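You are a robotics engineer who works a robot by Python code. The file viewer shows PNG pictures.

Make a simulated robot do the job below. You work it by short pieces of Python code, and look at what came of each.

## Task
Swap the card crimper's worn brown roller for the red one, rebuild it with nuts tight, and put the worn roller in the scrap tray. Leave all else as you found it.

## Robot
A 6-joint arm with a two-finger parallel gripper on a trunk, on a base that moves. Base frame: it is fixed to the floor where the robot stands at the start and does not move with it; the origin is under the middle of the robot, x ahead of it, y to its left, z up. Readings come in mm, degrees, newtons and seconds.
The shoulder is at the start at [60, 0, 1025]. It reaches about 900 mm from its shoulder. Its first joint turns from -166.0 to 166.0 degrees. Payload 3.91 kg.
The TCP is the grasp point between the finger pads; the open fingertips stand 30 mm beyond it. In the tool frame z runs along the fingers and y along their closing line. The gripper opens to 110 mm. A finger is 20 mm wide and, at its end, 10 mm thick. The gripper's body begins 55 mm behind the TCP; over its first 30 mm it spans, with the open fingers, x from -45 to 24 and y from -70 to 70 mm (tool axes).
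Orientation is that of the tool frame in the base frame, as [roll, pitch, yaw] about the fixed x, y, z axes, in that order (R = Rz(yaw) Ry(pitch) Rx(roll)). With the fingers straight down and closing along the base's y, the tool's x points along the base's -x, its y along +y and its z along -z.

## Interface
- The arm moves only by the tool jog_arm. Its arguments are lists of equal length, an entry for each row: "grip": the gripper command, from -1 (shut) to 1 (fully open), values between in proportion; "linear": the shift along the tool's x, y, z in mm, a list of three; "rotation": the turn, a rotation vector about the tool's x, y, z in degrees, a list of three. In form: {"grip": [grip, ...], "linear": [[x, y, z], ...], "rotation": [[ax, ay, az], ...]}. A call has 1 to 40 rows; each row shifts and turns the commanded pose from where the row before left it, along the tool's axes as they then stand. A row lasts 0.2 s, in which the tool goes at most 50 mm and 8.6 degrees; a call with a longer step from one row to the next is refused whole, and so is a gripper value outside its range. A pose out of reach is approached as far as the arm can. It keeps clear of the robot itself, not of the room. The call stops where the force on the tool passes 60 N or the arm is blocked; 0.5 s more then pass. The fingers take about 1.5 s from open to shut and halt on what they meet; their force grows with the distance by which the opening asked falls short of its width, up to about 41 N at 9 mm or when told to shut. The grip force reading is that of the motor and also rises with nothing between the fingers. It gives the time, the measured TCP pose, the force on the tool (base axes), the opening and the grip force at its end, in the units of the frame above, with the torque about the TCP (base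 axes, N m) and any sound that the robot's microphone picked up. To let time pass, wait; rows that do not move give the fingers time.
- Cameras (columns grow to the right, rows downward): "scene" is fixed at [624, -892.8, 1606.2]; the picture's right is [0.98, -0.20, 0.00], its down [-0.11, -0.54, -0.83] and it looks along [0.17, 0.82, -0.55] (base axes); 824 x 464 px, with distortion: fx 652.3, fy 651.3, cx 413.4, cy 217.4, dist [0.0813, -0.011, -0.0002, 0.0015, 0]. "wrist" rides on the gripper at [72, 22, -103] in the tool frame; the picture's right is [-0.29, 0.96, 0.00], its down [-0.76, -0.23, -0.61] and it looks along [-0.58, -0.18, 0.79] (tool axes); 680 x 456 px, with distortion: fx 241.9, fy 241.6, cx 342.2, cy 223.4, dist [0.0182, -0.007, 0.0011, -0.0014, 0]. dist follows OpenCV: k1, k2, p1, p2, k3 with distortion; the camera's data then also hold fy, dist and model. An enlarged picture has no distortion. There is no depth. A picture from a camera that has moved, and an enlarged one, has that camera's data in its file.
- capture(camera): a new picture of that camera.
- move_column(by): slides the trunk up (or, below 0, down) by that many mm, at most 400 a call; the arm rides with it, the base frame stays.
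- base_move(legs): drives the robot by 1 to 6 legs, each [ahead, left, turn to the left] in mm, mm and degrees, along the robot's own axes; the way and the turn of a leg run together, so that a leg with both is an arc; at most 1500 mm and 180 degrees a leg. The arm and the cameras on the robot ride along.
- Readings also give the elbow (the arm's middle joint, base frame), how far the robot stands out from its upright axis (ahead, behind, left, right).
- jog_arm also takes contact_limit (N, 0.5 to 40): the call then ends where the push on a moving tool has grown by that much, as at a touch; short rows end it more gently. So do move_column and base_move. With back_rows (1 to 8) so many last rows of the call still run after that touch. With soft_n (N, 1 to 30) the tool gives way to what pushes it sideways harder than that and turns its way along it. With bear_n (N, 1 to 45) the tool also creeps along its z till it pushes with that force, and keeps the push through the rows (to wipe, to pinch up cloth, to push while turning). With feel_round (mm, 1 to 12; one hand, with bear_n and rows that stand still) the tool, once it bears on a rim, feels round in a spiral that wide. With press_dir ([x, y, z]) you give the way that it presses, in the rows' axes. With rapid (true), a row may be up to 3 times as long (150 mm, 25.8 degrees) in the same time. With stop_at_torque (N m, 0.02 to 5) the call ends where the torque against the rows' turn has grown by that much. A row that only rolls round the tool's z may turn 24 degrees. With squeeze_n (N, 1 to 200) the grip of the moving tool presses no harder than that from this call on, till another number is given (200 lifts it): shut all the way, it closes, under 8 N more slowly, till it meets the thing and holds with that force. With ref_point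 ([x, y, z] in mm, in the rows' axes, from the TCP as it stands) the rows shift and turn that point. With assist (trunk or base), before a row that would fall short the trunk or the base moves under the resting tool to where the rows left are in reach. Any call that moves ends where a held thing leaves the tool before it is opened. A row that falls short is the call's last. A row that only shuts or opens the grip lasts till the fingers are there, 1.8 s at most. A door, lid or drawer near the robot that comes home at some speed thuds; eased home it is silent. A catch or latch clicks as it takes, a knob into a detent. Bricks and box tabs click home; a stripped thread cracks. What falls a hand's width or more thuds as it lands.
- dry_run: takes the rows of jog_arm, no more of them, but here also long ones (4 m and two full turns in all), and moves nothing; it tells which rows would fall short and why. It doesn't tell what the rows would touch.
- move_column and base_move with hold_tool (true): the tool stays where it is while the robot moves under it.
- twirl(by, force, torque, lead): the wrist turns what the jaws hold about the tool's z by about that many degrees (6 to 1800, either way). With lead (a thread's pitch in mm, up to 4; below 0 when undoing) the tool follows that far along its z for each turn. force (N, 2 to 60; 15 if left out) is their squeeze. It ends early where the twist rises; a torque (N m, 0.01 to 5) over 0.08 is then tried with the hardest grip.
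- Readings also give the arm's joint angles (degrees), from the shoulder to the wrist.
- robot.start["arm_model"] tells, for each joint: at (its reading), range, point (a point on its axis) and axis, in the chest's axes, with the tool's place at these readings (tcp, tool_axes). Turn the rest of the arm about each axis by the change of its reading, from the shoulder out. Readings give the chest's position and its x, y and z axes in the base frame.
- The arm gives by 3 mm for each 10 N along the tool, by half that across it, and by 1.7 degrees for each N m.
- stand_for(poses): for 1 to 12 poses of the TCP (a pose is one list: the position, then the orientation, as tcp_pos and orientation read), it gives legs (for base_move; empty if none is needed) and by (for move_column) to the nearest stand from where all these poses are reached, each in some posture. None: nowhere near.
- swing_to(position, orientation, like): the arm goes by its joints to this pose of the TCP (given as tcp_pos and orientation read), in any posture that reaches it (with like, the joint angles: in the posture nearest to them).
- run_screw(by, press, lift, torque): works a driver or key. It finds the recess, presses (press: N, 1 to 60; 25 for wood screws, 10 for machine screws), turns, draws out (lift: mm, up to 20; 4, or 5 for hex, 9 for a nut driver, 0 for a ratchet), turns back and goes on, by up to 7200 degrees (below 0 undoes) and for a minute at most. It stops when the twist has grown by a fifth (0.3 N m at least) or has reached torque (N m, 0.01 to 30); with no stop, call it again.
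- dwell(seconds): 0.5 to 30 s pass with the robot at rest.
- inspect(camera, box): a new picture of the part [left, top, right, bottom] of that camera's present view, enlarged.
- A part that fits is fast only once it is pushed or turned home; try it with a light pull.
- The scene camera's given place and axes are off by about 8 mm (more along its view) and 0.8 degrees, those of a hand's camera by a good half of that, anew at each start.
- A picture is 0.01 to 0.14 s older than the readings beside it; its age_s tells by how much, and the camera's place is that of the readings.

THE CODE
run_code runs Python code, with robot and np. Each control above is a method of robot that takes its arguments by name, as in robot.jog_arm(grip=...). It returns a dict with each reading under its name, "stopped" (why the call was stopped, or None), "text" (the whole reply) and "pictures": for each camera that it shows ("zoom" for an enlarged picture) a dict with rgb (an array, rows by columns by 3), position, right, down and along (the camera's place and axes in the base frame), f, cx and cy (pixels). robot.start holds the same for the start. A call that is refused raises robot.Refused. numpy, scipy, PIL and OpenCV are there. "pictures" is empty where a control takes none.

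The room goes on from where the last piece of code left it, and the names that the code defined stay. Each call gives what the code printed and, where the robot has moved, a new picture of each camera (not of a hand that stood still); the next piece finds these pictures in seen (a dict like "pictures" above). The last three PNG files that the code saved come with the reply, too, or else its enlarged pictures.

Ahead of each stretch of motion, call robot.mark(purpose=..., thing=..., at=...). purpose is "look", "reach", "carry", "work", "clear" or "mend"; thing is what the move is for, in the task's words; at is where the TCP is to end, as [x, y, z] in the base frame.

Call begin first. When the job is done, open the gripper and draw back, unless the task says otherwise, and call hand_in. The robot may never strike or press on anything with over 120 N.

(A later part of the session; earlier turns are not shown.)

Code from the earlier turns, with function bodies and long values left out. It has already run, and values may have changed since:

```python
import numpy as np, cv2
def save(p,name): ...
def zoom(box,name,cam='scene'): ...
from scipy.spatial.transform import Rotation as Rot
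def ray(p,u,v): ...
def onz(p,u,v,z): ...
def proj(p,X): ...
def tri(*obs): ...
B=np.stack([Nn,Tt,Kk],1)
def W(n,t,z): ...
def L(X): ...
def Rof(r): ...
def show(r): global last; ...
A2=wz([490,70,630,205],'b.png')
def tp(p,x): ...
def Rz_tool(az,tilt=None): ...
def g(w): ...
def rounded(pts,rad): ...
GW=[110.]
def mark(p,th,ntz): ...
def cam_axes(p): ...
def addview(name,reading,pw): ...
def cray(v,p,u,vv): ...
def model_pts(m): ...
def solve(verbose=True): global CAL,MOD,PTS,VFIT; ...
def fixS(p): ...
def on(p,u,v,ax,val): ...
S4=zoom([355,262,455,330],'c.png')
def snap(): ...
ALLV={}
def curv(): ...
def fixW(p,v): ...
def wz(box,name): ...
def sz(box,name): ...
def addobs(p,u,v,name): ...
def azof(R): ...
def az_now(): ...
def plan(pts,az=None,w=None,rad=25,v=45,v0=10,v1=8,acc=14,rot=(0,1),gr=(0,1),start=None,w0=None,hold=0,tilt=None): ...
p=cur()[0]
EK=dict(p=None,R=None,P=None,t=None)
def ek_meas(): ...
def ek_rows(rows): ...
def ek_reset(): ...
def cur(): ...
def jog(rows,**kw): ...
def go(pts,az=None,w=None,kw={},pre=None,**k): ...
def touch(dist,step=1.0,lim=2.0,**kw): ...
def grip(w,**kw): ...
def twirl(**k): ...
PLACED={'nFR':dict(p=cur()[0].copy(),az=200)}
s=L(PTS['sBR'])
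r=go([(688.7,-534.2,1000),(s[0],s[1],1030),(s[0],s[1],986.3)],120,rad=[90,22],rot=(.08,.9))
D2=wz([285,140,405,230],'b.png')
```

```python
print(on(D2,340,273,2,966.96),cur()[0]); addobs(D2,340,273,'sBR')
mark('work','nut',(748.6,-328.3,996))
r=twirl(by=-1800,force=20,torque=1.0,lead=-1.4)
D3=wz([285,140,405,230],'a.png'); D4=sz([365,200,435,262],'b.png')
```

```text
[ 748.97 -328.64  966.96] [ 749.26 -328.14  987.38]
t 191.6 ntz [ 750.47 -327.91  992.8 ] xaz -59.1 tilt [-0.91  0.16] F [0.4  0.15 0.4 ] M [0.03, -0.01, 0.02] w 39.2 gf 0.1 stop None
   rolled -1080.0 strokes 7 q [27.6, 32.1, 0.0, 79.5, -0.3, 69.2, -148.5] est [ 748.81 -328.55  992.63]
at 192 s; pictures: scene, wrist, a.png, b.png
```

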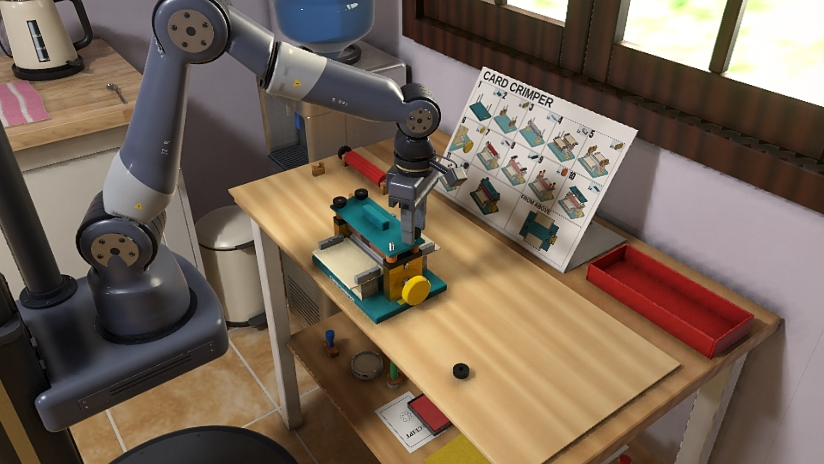

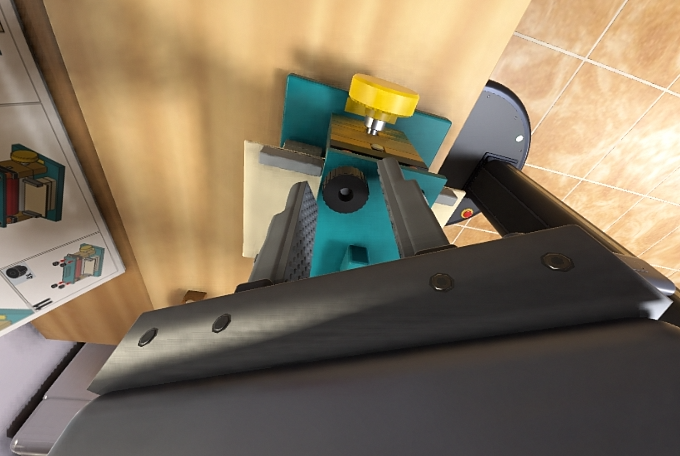

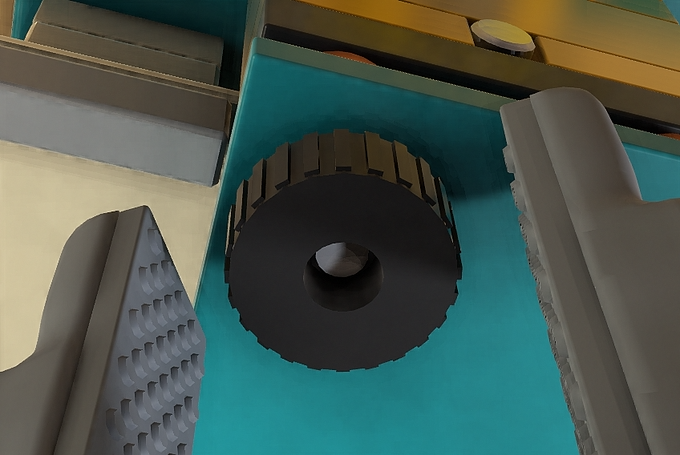

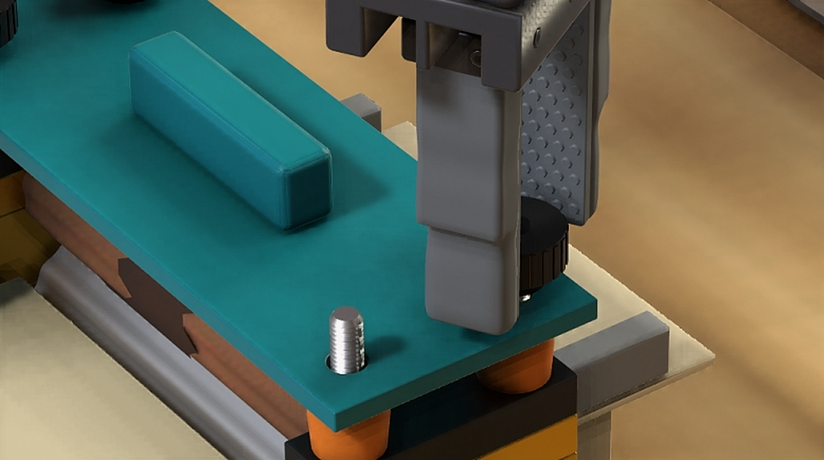

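```python
print(r['text'])
mark('work','nut',(748.6,-328.3,997))
r=twirl(by=-1080,force=15,lead=-1.4)
D3=wz([285,140,405,230],'a.png'); D4=sz([365,200,435,262],'b.png')
```

```text
time_s: 191.6
tcp_pos: [818.9, 11.4, 992.8]
orientation: [179.3, 0.6, -34.7]
ft_force: [0.3, 0.3, 0.4]
mean force: [0.03, -0.26, -0.05]
moment: [0.03, 0.0, 0.02]
width: 39.2
grasp_force: 0.1
joint angles: [27.6, 32.1, 0.0, 79.5, -0.3, 69.2, -148.5]
elbow: [518.7, 28.4, 1349.0]
trunk travel left (down, up): [-465.0, 125.0]
robot x, y, heading: [298.7, 16.8, 24.3]
stands out: [536.0, 296.0, 296.0, 314.0]
chest position: [297.8, 14.0, 1024.0]
chest axes: [[0.9114, 0.4115, -0.0007], [-0.4115, 0.9114, 0.0001], [0.0006, 0.0002, 1.0]]
fingers rolled: -1080.0
strokes: 7
t 233.6 ntz [ 750.77 -327.72 1000.6 ] xaz -58.9 tilt [-0.98 -0.12] F [-0.89 -0.03 -0.3 ] M [0.04, 0.01, -0.01] w 25.1 gf 12.6 stop it has come off its thread and is still held
   rolled -540.0 strokes 4 q [27.4, 31.6, 0.0, 78.9, -0.6, 70.2, -148.3] est [ 749.91 -328.02 1000.37]
at 234 s; pictures: scene, wrist, a.png, b.png
```

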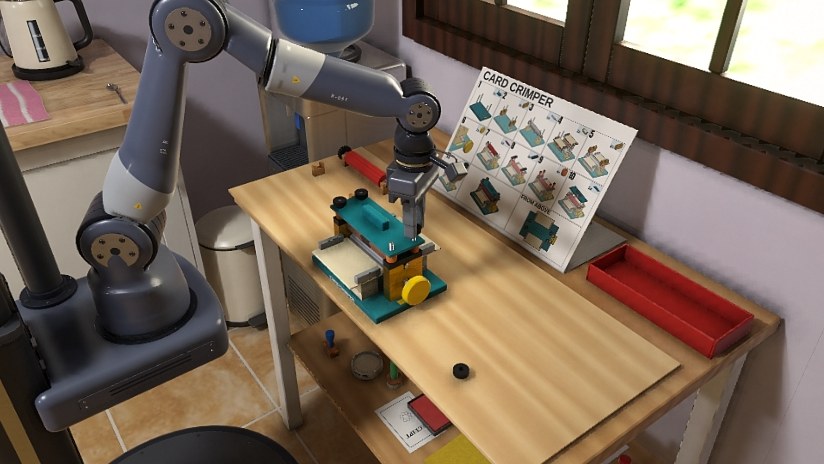

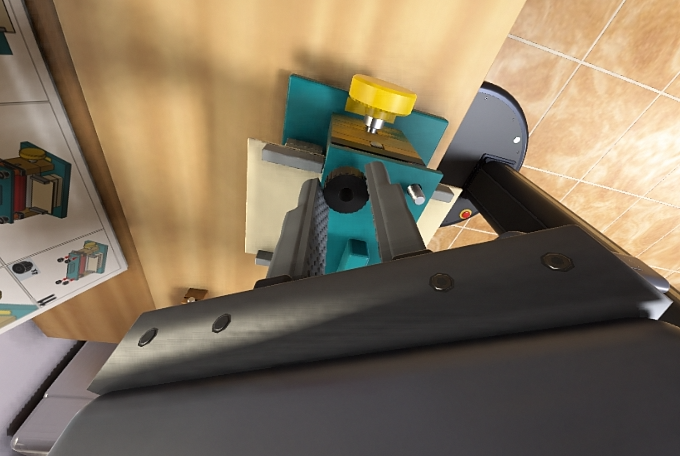

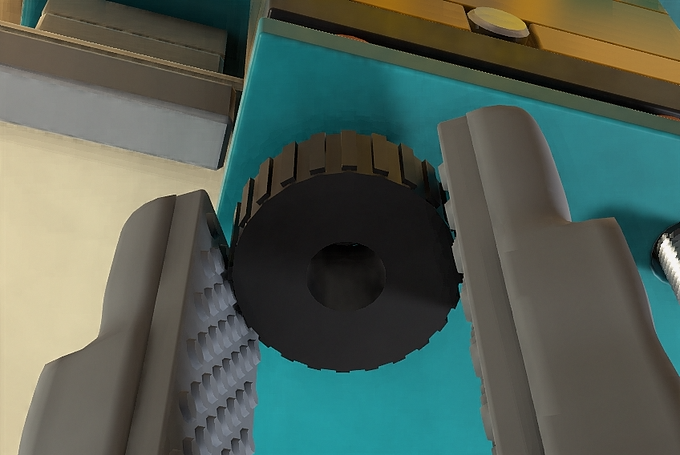

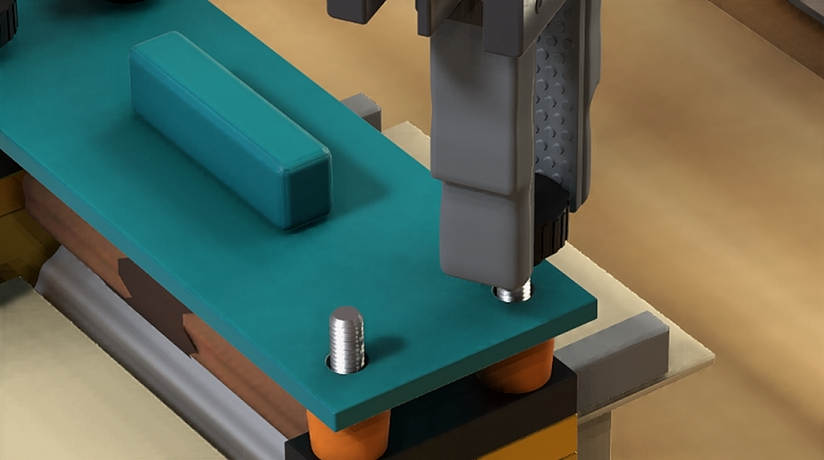

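```python
p=cur()[0]
mark('carry','nut',(760,-535,862.5))
r=go([(p[0],p[1],1030),(760,-535,1000),(760,-535,862.5)],200,rad=[18,70],rot=(.06,.9),v0=8,v1=4,acc=12)
PLACED['nBR']=dict(p=cur()[0].copy(),az=200)
D1=wz([285,140,405,230],'a.png')
print(r['ft_force'])
```

```text
t 237.8 ntz [ 761.4  -536.45  862.7 ] xaz -159.8 tilt [0.12 0.26] F [-0.84  1.04  5.9 ] M [0.03, 0.07, -0.02] w 25.2 gf 19.5 stop None
   rows 19 est [ 760.42 -536.05  862.86] innov [ 0.43 -1.52  0.56  0.23 -0.07  0.19]
[-1.2, 0.6, 5.9]
at 238 s; pictures: scene, wrist, a.png
```

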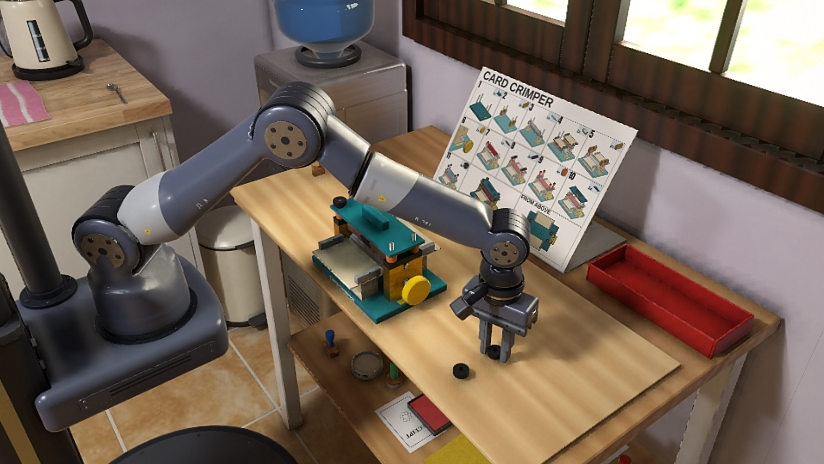

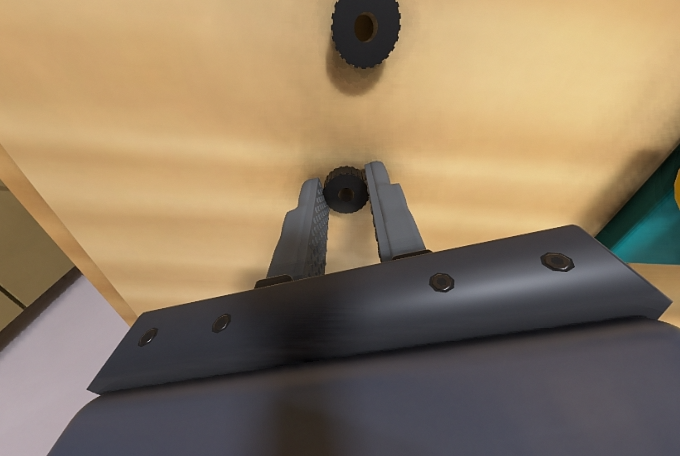

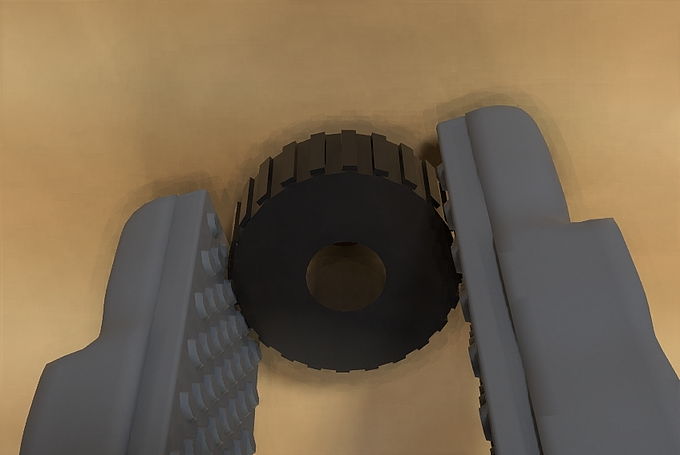

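```python
mark('clear','nut',(760,-535,900))
grip(36)
p=cur()[0]; s=L(PTS['sFL'])
mark('reach','nut',(s[0],s[1],986.8))
r=go([(p[0],p[1],1035),(s[0],s[1],1035),(s[0],s[1],986.8)],110,rad=[100,28],rot=(.08,.9))
D2=wz([285,140,405,230],'b.png')
```

```text
t 238.7 ntz [ 761.45 -538.01  863.7 ] xaz -159.8 tilt [0.12 0.26] F [-0.16 -0.59  0.2 ] M [-0.02, 0.02, -0.02] w 35.8 gf 0.3 stop None
   rows 1 est [ 760.58 -536.72  863.25] innov [ 0.33 -1.6   0.93  0.14 -0.04  0.11]
t 242.5 ntz [ 702.58 -157.51  984.3 ] xaz 110.1 tilt [ 0.01 -0.32] F [ 0.76 -0.02  1.1 ] M [-0.01, 0.0, 0.02] w 35.8 gf 0.1 stop None
   rows 17 est [ 702.   -157.88  984.79] innov [ 0.05  0.99 -2.4  -0.34 -0.16  0.09]
at 242 s; pictures: scene, wrist, b.png
```

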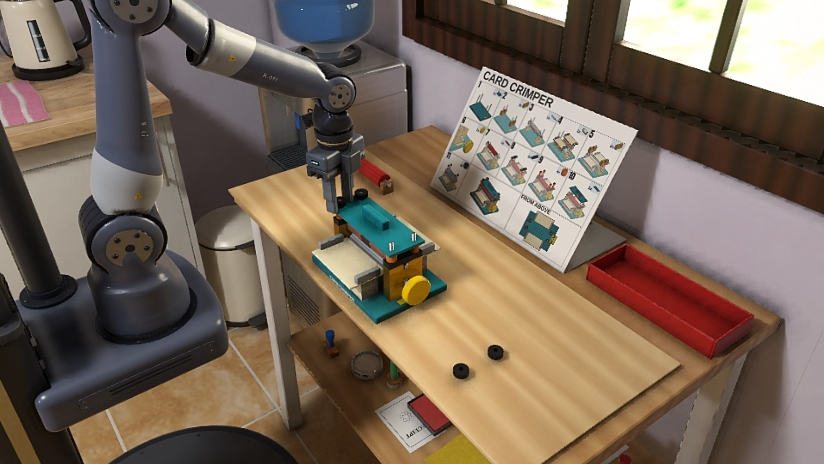

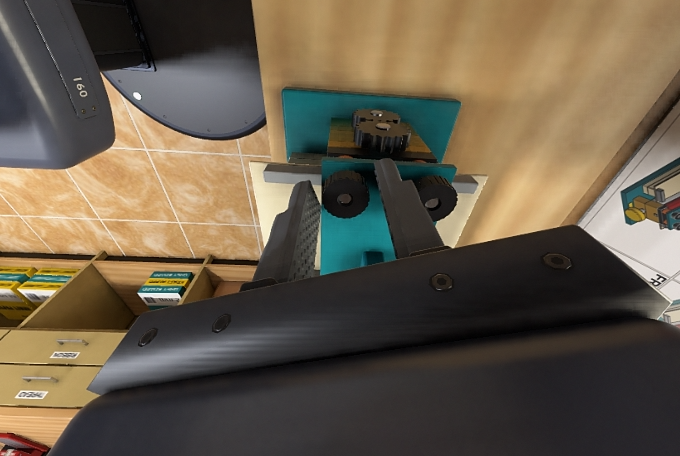

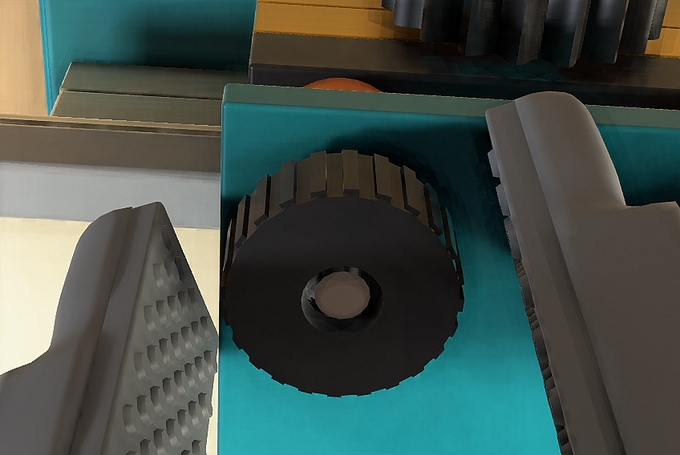

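```python
print(on(D2,342,295,2,966.96),cur()[0],L(ALLV[curv()]['p'])); addobs(D2,342,295,'sFL'); addobs(D2,224,103,'pFL')
D5=wz([395,155,475,235],'a.png'); D6=wz([310,85,450,180],'c.png')
```

```text
[ 701.78 -159.07  966.96] [ 702.   -157.88  984.79] [ 702.02 -157.71  984.4 ]
at 242 s; pictures: a.png, c.png
```

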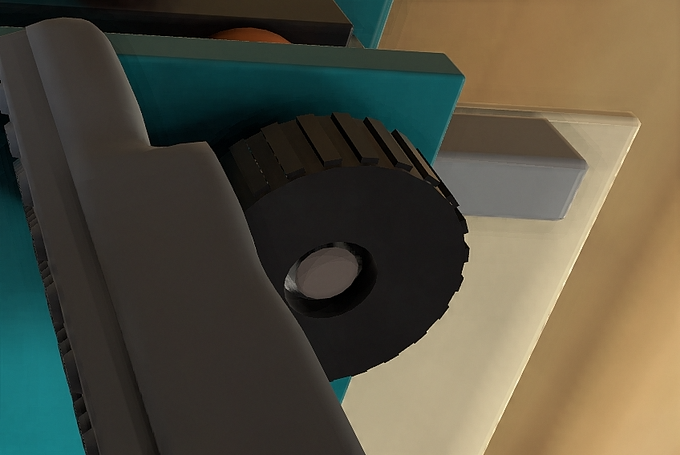

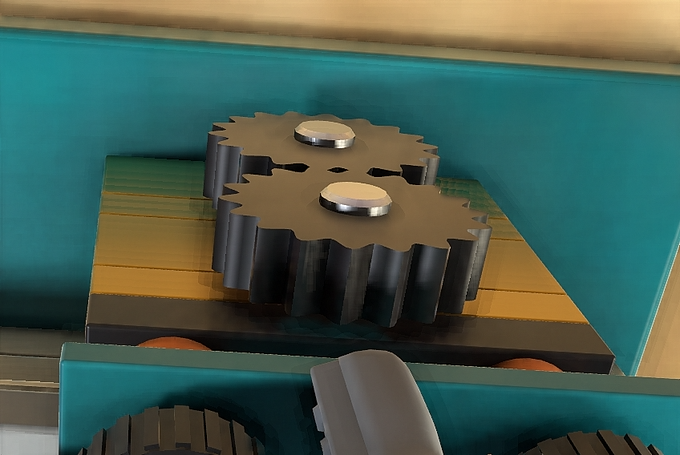

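```python
addobs(D5,328,272,'sBL'); addobs(D5,465,75,'pBL')
mark('reach','nut',(701.9,-159,986.6))
r=go([(701.9,-159.0,986.6)])
def undo(name):
    r=twirl(by=-1800,force=20,torque=1.0,lead=-1.4)
    if not r['stopped'] and r['fingers rolled']>-1500: r=twirl(by=-900,force=15,lead=-1.4)
    return r
mark('work','nut',(701.9,-159,998))
r=undo('FL')
D3=wz([285,140,405,230],'a.png')
```

```text
t 243.6 ntz [ 703.07 -158.39  985.6 ] xaz 110.1 tilt [-0.03 -0.22] F [-0.14  0.17 -0.6 ] M [0.04, -0.03, 0.04] w 35.8 gf 0.1 stop None
   rows 1 est [ 702.3  -159.04  986.12] innov [ 0.88 -0.1  -1.05 -0.08  0.03  0.1 ]
t 317.3 ntz [ 702.56 -158.05  990.  ] xaz -40.8 tilt [ 0.44 -0.25] F [-0.02 -0.54  0.1 ] M [-0.02, 0.01, 0.01] w 38.2 gf 0.1 stop None
   rolled -1110.0 strokes 7 q [7.3, 18.1, 0.0, 100.0, -0.1, 61.4, -146.5] est [ 702.03 -159.04  989.45]
t 348.0 ntz [ 703.12 -156.33  995.9 ] xaz -40.6 tilt [ 0.36 -0.04] F [-0.21 -0.46  0.7 ] M [-0.0, 0.02, 0.01] w 24.7 gf 11.9 stop it has come off its thread and is still held
   rolled -360.0 strokes 3 q [7.4, 17.7, 0.0, 99.4, 0.1, 62.6, -146.8] est [ 702.28 -157.31  996.24]
at 348 s; pictures: scene, wrist, a.png
```

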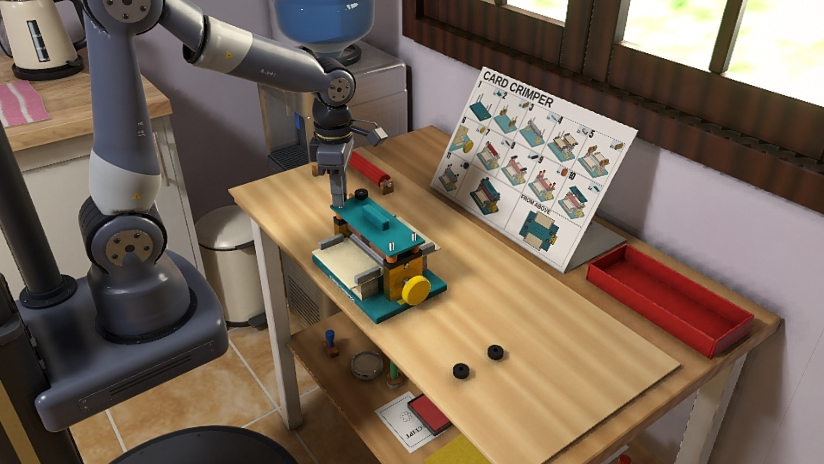

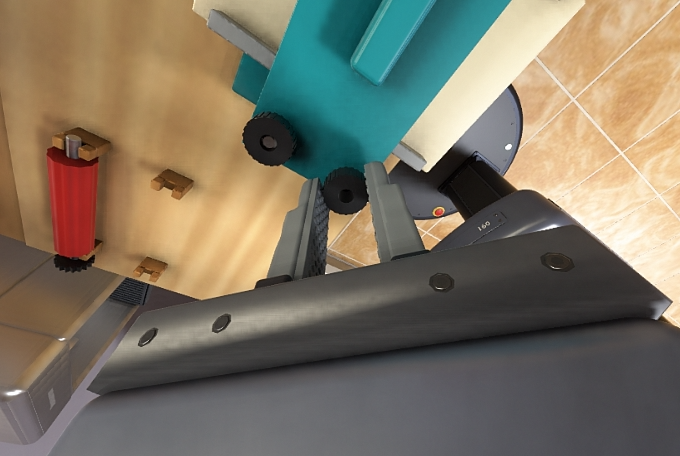

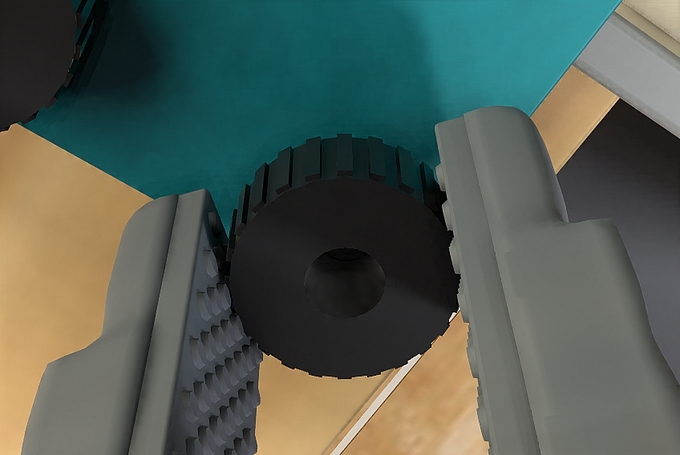

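```python
E1=wz([35,110,205,210],'a.png'); E2=wz([40,215,180,295],'b.png'); E3=sz([335,135,415,200],'c.png')
```

```text
at 348 s; pictures: a.png, b.png, c.png
```

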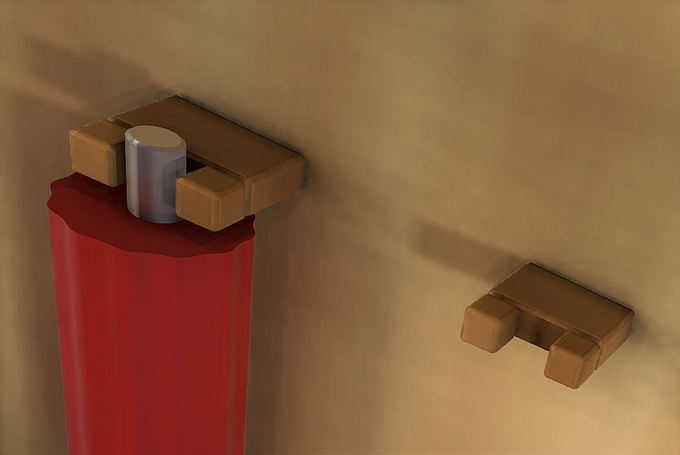

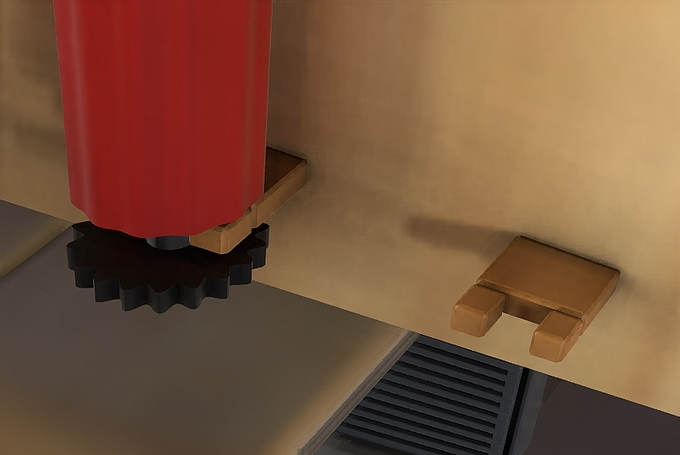

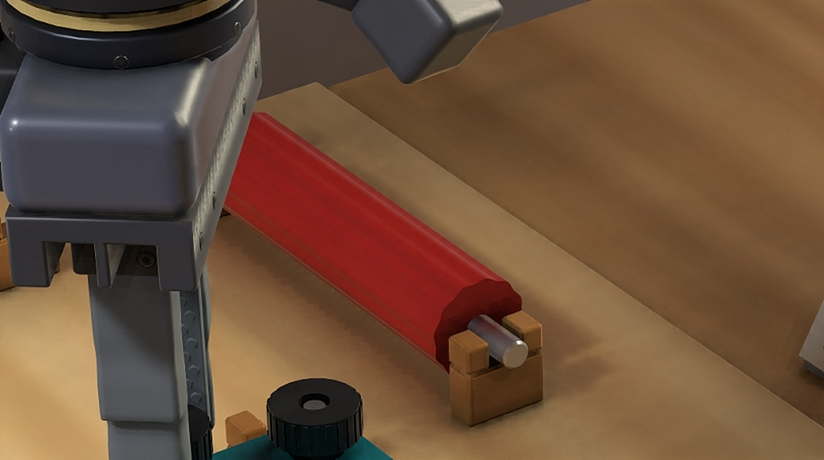

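```python
solve(False); print(MOD, CAL['ct'])
for k in ('sFR','sBR','sFL','sBL'): print(k,L(PTS[k]))
e1=fixW(E1['raw'],E1['view']); e2=fixW(E2['raw'],E2['view']); e3=fixS(E3['raw'])
print('near empty',on(e1,530,262,2,829.7),on(e1,635,311,2,829.7))
print('far empty',on(e2,520,235,2,829.7),on(e2,620,270,2,829.7))
print('near red',on(e1,175,95,2,829.7),on(e1,304,156,2,829.7), on(e3,470,426,2,829.7),on(e3,543,400,2,829.7))
print('far red',on(e2,307,160,2,829.7))
print('axle end',L(tri((e1,156,137),(e3,515,355),(fixW(A2,'A'),385,404))[0]))
p=cur()[0]
mark('carry','nut',(690,5,863.5))
r=go([(p[0],p[1],1025),(690,5,1000),(690,5,863.5)],215,rad=[16,70],rot=(.06,.9),v0=8,v1=4,acc=12)
PLACED['nFL']=dict(p=cur()[0].copy(),az=215)
D1=wz([285,140,405,230],'a.png')
```

```text
[ 725.33 -243.48   -0.36   23.96   84.6   967.26   37.71   99.26  952.95] [ 65.95  17.48 -95.6 ]
sFR [ 700.83 -327.92  967.26]
sBR [ 748.75 -328.23  967.26]
sFL [ 701.9  -158.73  967.26]
sBL [ 749.82 -159.03  967.26]
near empty [846.18  -3.1  829.7 ] [817.27  -3.18 829.7 ]
far empty [847.1  167.04 829.7 ] [818.49 166.97 829.7 ]
near red [931.59  -3.26 829.7 ] [902.56  -3.11 829.7 ] [901.63  -4.04 829.7 ] [930.02  -4.93 829.7 ]
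far red [903.63 166.99 829.7 ]
axle end [914.71 -12.98 856.34]
t 352.1 ntz [689.47   5.79 862.  ] xaz -145.0 tilt [-0.06  0.08] F [ 0.01 -0.22 -0.4 ] M [0.04, 0.01, 0.01] w 24.5 gf 20.2 stop None
   rows 19 est [689.19   5.66 862.63] innov [-1.18  0.97 -1.31  0.07 -0.02  0.02]
at 352 s; pictures: scene, wrist, a.png
```

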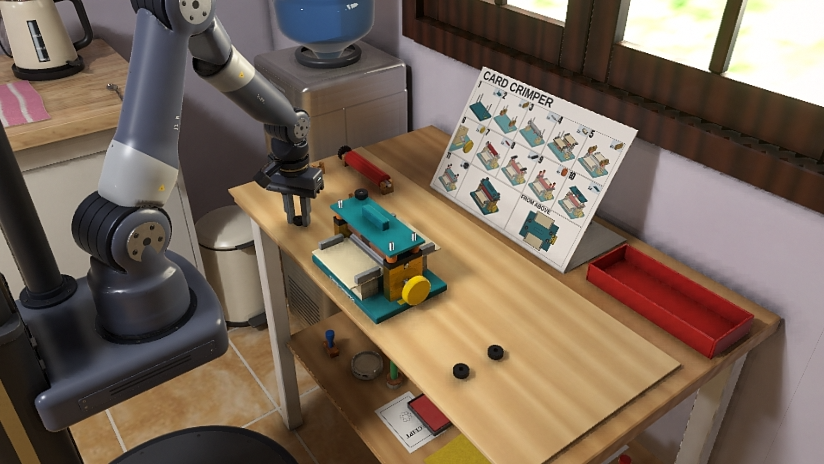

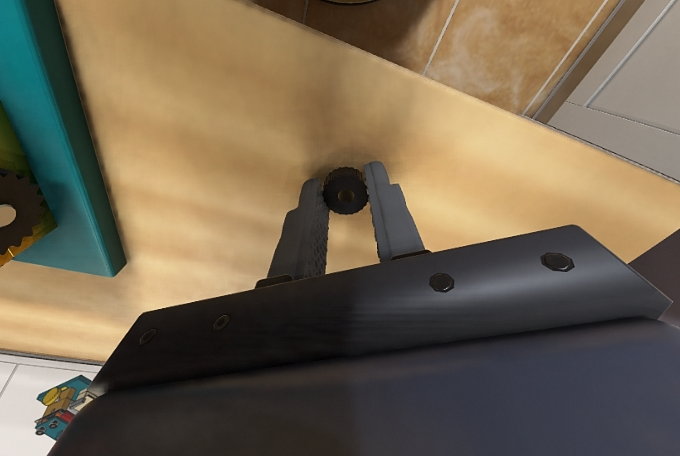

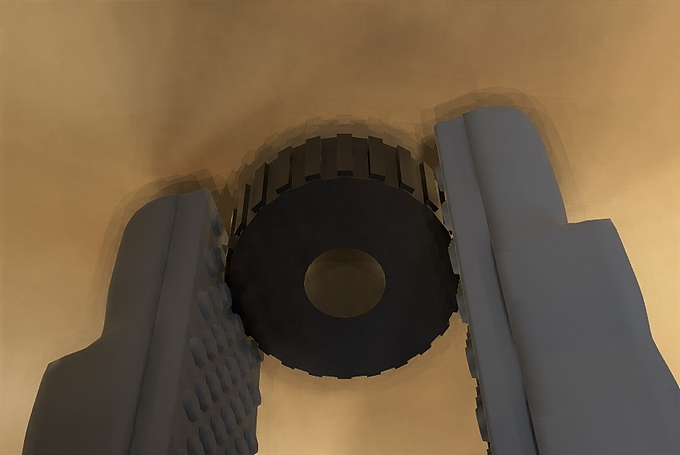

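```python
r=touch(3,step=0.75,lim=1.5)
PLACED['nFL']=dict(p=cur()[0].copy(),az=215)
mark('clear','nut',(690,5,900))
grip(36)
p=cur()[0]; s=L(PTS['sBL'])
mark('reach','nut',(s[0],s[1],987))
r=go([(p[0],p[1],1025),(s[0],s[1],1030),(s[0],s[1],987)],130,rad=[70,24],rot=(.08,.9))
D2=wz([285,140,405,230],'b.png')
```

```text
t 353.7 ntz [689.78   5.98 861.6 ] xaz -145.0 tilt [-0.  0.] F [1.22 0.76 0.5 ] M [-0.03, -0.03, 0.02] w 24.5 gf 19.5 stop stopped in row 4: the force on the tool changed by as much as was asked; the commanded pose now lies on the row's line, as far along as the tool got
   rows 4 est [689.17   5.58 861.41] innov [-0.06 -0.2   1.79  0.04 -0.06  0.02]
t 354.3 ntz [690.42   5.69 862.3 ] xaz -145.0 tilt [-0.  0.] F [1.56 0.06 0.2 ] M [-0.0, 0.02, 0.02] w 35.3 gf 0.0 stop None
   rows 1 est [689.5    5.57 861.68] innov [ 1.12 -0.03  0.54 -0.05  0.02 -0.03]
t 358.0 ntz [ 750.8  -160.39  986.1 ] xaz 130.0 tilt [ 0.14 -0.01] F [ 0.05 -0.13 -0.3 ] M [-0.02, -0.0, -0.02] w 35.3 gf 0.0 stop None
   rows 16 est [ 750.12 -159.38  986.58] innov [ 0.54 -0.61 -0.72 -0.03 -0.25 -0.  ]
at 358 s; pictures: scene, wrist, b.png
```

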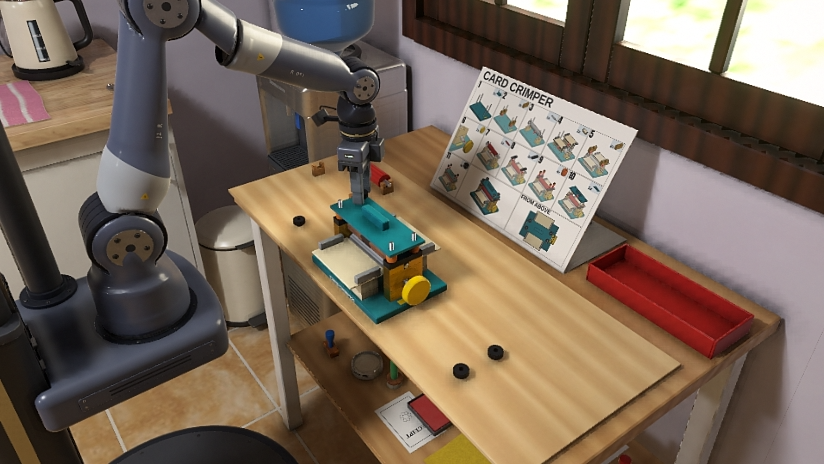

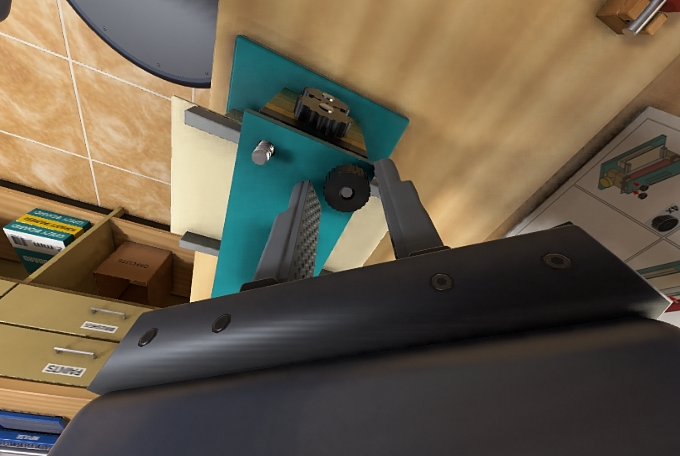

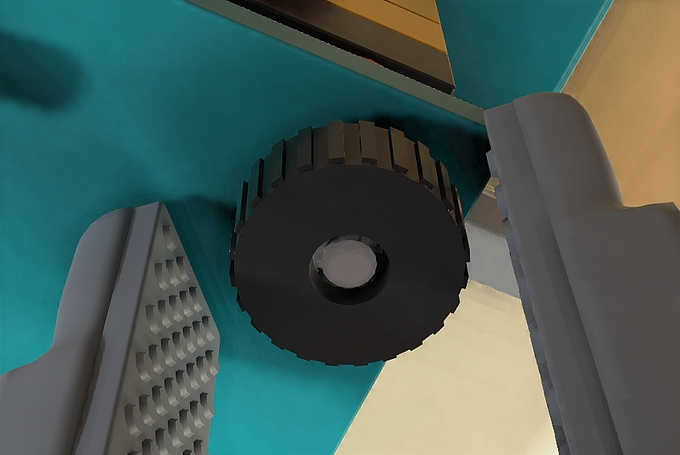

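```python
def rel(p,u,v,z):
    """offset (n,t) of a picture point at height z from the TCP of that picture"""
    V=ALLV[p['view']]; return on(p,u,v,2,z+ (L(V['p'])[2]-cur()[0][2]))-L(V['p'])
d=rel(D2,349,264,967.26); print(d); addobs(D2,349,264,'sBL')
if np.hypot(*d[:2])>1.0:
    p=cur()[0]; mark('reach','nut',(p[0]+d[0],p[1]+d[1],p[2])); go([(p[0]+d[0],p[1]+d[1],p[2])])
mark('work','nut',(749.8,-159,998))
r=undo('BL')
D3=wz([285,140,405,230],'a.png')
```

```text
[ -0.14   1.54 -19.32]
t 358.6 ntz [ 752.03 -157.43  987.4 ] xaz 130.0 tilt [ 0.14 -0.01] F [ 0.04  0.09 -0.1 ] M [-0.04, 0.02, 0.01] w 35.3 gf 0.1 stop None
   rows 1 est [ 750.31 -157.8   986.98] innov [ 0.91  0.1   1.01 -0.01 -0.16 -0.03]
t 432.0 ntz [ 749.57 -158.51  991.6 ] xaz -39.8 tilt [-0.1   0.35] F [-0.06  0.36  0.1 ] M [0.04, -0.06, -0.02] w 38.4 gf 0.0 stop None
   rolled -1090.0 strokes 7 q [6.7, 24.8, 0.0, 90.4, 0.4, 65.0, -147.3] est [ 749.47 -158.59  991.83]
t 461.5 ntz [ 751.01 -157.51  998.3 ] xaz -39.4 tilt [-0.34 -0.1 ] F [ 0.18  1.13 -0.9 ] M [0.03, -0.01, 0.02] w 24.8 gf 12.4 stop it has come off its thread and is still held
   rolled -360.0 strokes 3 q [6.5, 24.5, 0.0, 89.6, -0.1, 66.3, -147.1] est [ 750.44 -158.07  998.51]
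at 462 s; pictures: scene, wrist, a.png
```

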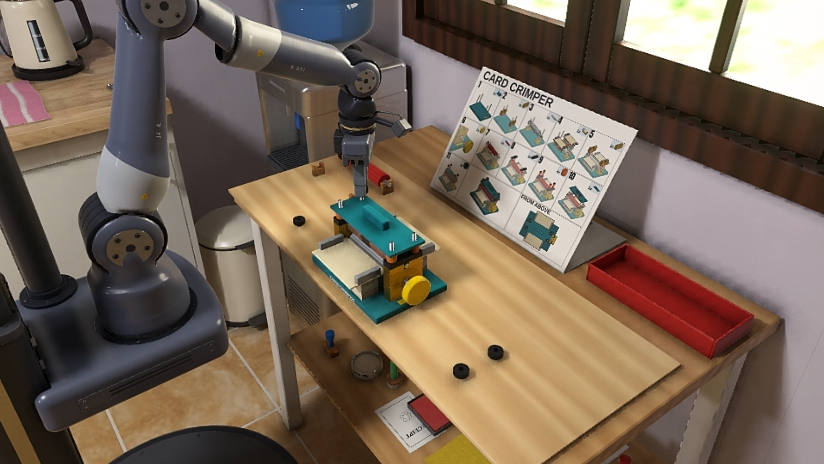

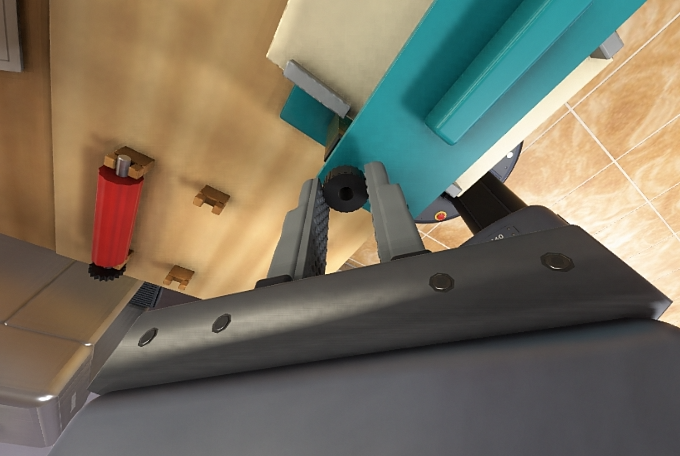

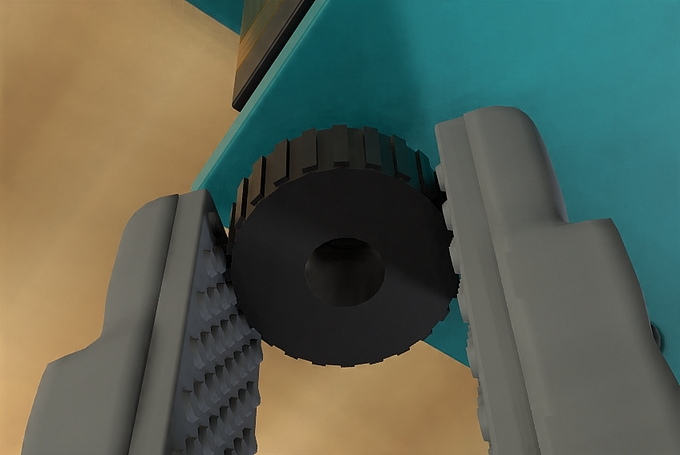

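```python
p=cur()[0]
mark('carry','nut',(750,5,863))
r=go([(p[0],p[1],1025),(750,5,1000),(750,5,865.5)],205,rad=[16,70],rot=(.06,.9),v0=8,v1=5,acc=12)
r=touch(6,step=0.8,lim=1.5)
PLACED['nBL']=dict(p=cur()[0].copy(),az=205)
D1=wz([285,140,405,230],'a.png')
mark('clear','nut',(750,5,900))
grip(36)
p=cur()[0]
mark('reach','top plate',(725.3,-243.5,987))
r=go([(p[0],p[1],1035),(725.3,-243.5,1035),(725.3,-243.5,987)],89.65,w=28,rad=[90,26],rot=(.08,.88),gr=(.3,.8))
D2=wz([265,60,425,260],'b.png'); D4=sz([325,180,435,260],'c.png')
```

```text
t 466.0 ntz [751.33   5.62 865.1 ] xaz -154.8 tilt [-0.09  0.18] F [ 0.83  0.61 -0.3 ] M [0.02, 0.04, -0.02] w 24.4 gf 19.9 stop None
   rows 21 est [750.49   5.6  864.99] innov [ 0.85  0.82 -0.83  0.11  0.12  0.23]
t 467.4 ntz [749.97   4.81 863.9 ] xaz -154.8 tilt [-0.09  0.18] F [ 0.1  -0.26 -0.2 ] M [-0.0, 0.02, 0.0] w 24.4 gf 19.7 stop stopped in row 4: the force on the tool changed by as much as was asked; the commanded pose now lies on the row's line, as far along as the tool got
   rows 8 est [750.32   5.47 863.92] innov [-0.37 -0.36  4.92  0.12  0.03  0.11]
t 468.0 ntz [751.4    6.03 864.4 ] xaz -155.3 tilt [-0.17  0.14] F [ 0.17  0.14 -0.3 ] M [0.02, 0.02, 0.02] w 35.5 gf 0.0 stop None
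   rows 1 est [750.63   5.62 863.89] innov [ 0.94  0.52 -0.04 -0.03  0.03 -0.48]
t 472.6 ntz [ 724.43 -244.18  987.  ] xaz 89.8 tilt [-0.1  0.1] F [ 0.94  0.12 -0.8 ] M [-0.01, 0.02, 0.01] w 28.5 gf 0.0 stop None
   rows 21 est [ 724.54 -244.58  987.66] innov [-1.13 -1.59  0.95 -0.02  0.15  0.09]
at 473 s; pictures: scene, wrist, a.png, b.png, c.png
```

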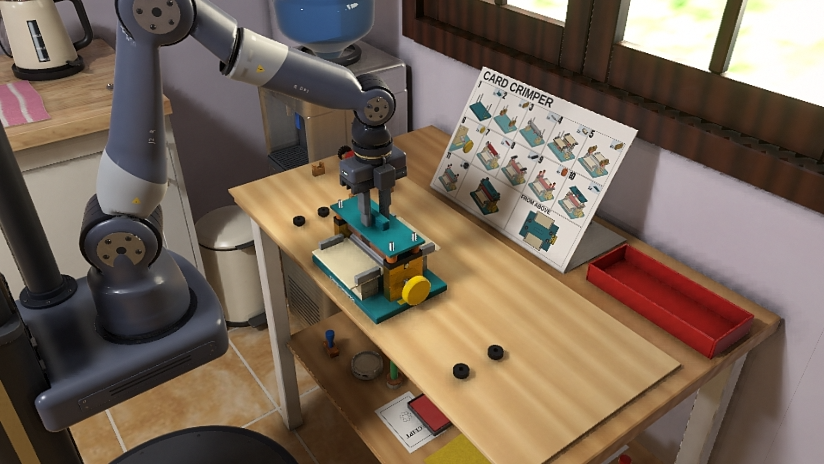

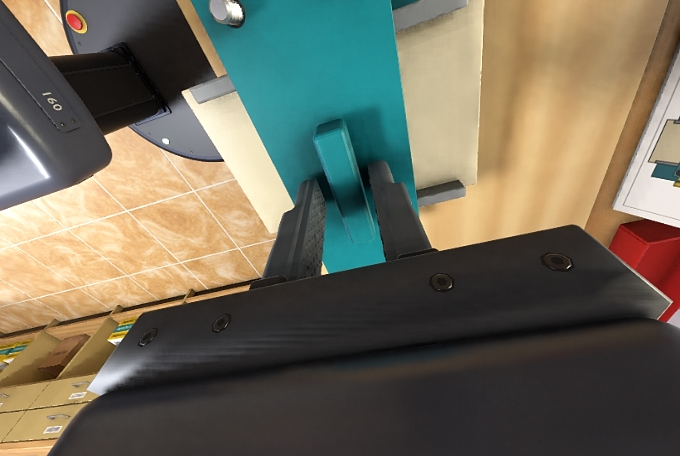

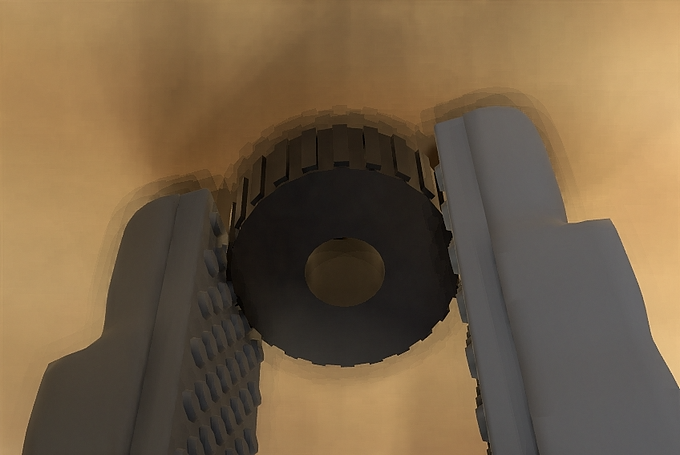

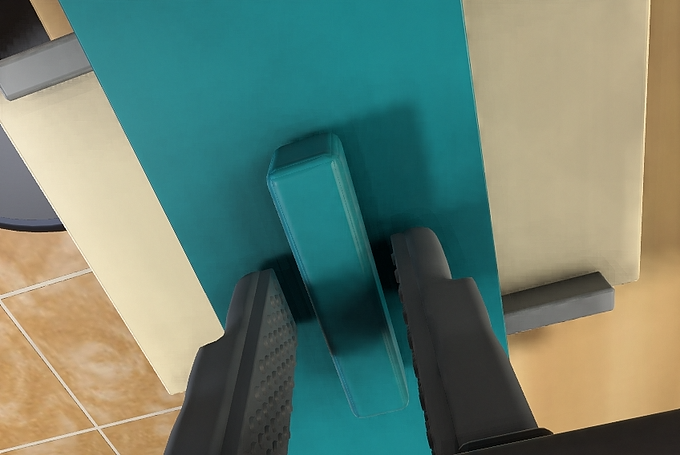

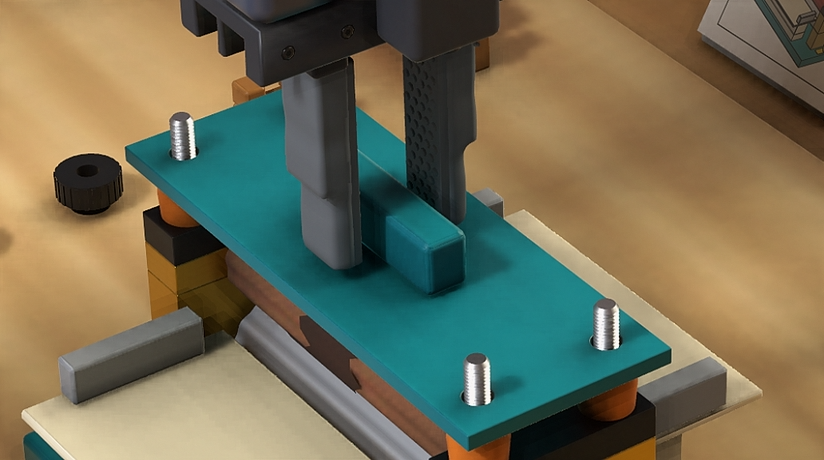

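```python
print([on(D2,*q,2,972)-L(ALLV[D2['view']]['p']) for q in [(266,175),(341,152),(353,417),(409,406)]])
mark('reach','top plate',(725.3,-243.5,987))
r=grip(0,squeeze_n=30)
r=show(robot.dwell(seconds=0.5)); print(r['mean force'])
PG=dict(p=cur()[0].copy(),R=cur()[1].copy()); print(PG)
G1=wz([190,0,270,54],'a.png'); G2=wz([265,60,425,260],'b.png'); G3=sz([325,180,435,260],'c.png')
```

```text
[array([ -5.45,  35.41, -15.95]), array([ 10.15,  35.27, -15.95]), array([ -6.52, -32.27, -15.95]), array([  8.86, -32.84, -15.95])]
t 473.5 ntz [ 725.7  -244.53  988.1 ] xaz 89.8 tilt [ 0.2 -0.2] F [ 1.57 -0.16  1.4 ] M [0.07, 0.0, 0.01] w 15.9 gf 25.0 stop None
   rows 1 est [ 724.85 -244.6   987.76] innov [ 0.76 -0.05  0.21 -0.14 -0.32  0.05]
t 474.0 ntz [ 725.7  -244.53  988.1 ] xaz 89.8 tilt [ 0.2 -0.2] F [ 2.6  -0.08  1.4 ] M [-0.02, 0.02, 0.04] w 15.9 gf 25.1 stop None
[2.24, 0.88, 1.47]
{'p': array([ 724.99, -244.6 ,  987.8 ]), 'R': array([[-0.41,  0.91,  0.  ],
       [ 0.91,  0.41, -0.  ],
       [-0.  ,  0.  , -1.  ]])}
at 474 s; pictures: scene, wrist, a.png, b.png, c.png
```

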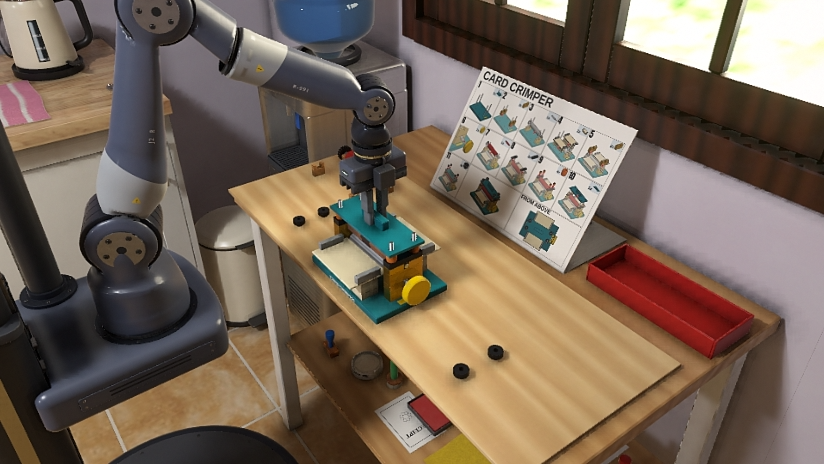

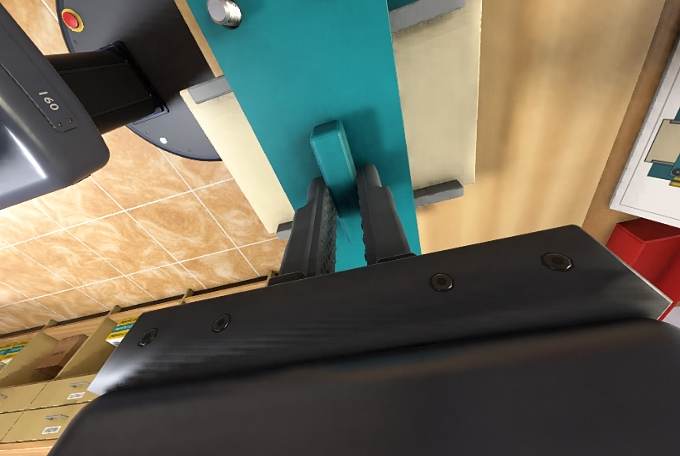

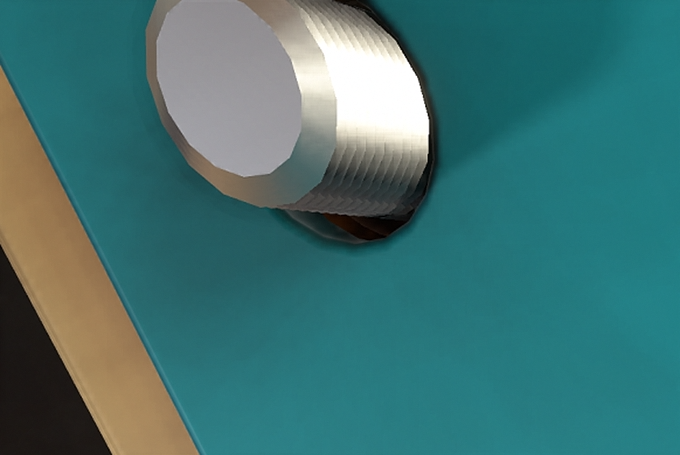

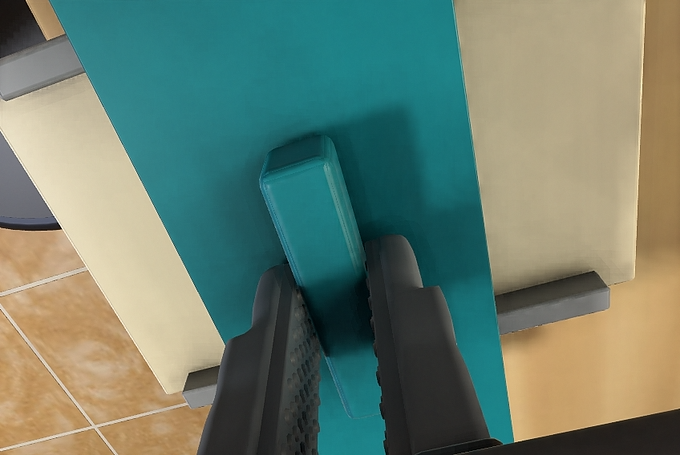

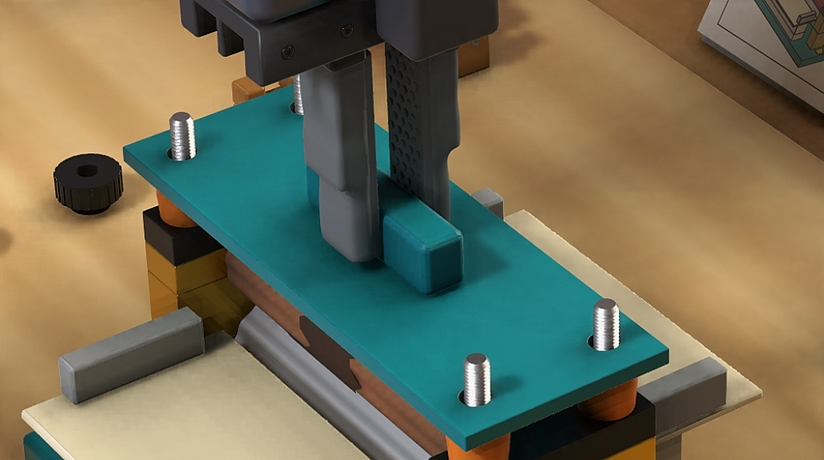

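```python
p=cur()[0]; az0=az_now()
mark('carry','top plate',(880,-244,869.5))
r=go([(p[0]+1.2,p[1],p[2]+1.5),(p[0]+1.2,p[1],1045),(880,-244,1045),(880,-244,872.5)],rad=[1,28,70],v0=4,v1=5,acc=8,v=40)
r=touch(8,step=0.8,lim=1.5)
G4=wz([190,0,270,54],'a.png'); G5=sz([325,165,495,290],'c.png')
```

```text
t 477.3 ntz [ 881.21 -243.26  871.3 ] xaz 89.7 tilt [-0.  -0.1] F [ 0.15 -0.4  -3.9 ] M [-0.0, -0.01, 0.01] w 15.9 gf 25.3 stop None
   rows 14 est [ 880.59 -243.75  871.84] innov [ 1.09  0.48 -1.18 -0.1   0.01 -0.04]
t 479.1 ntz [ 879.52 -243.37  869.5 ] xaz 89.7 tilt [-0.  -0.1] F [-0.41  0.3  -2.4 ] M [0.02, 0.01, 0.02] w 15.9 gf 24.6 stop stopped in row 6: the force on the tool changed by as much as was asked; the commanded pose now lies on the row's line, as far along as the tool got
   rows 10 est [ 880.12 -243.7   869.75] innov [-1.28  0.13  5.91 -0.03 -0.02 -0.03]
at 479 s; pictures: scene, wrist, a.png, c.png
```

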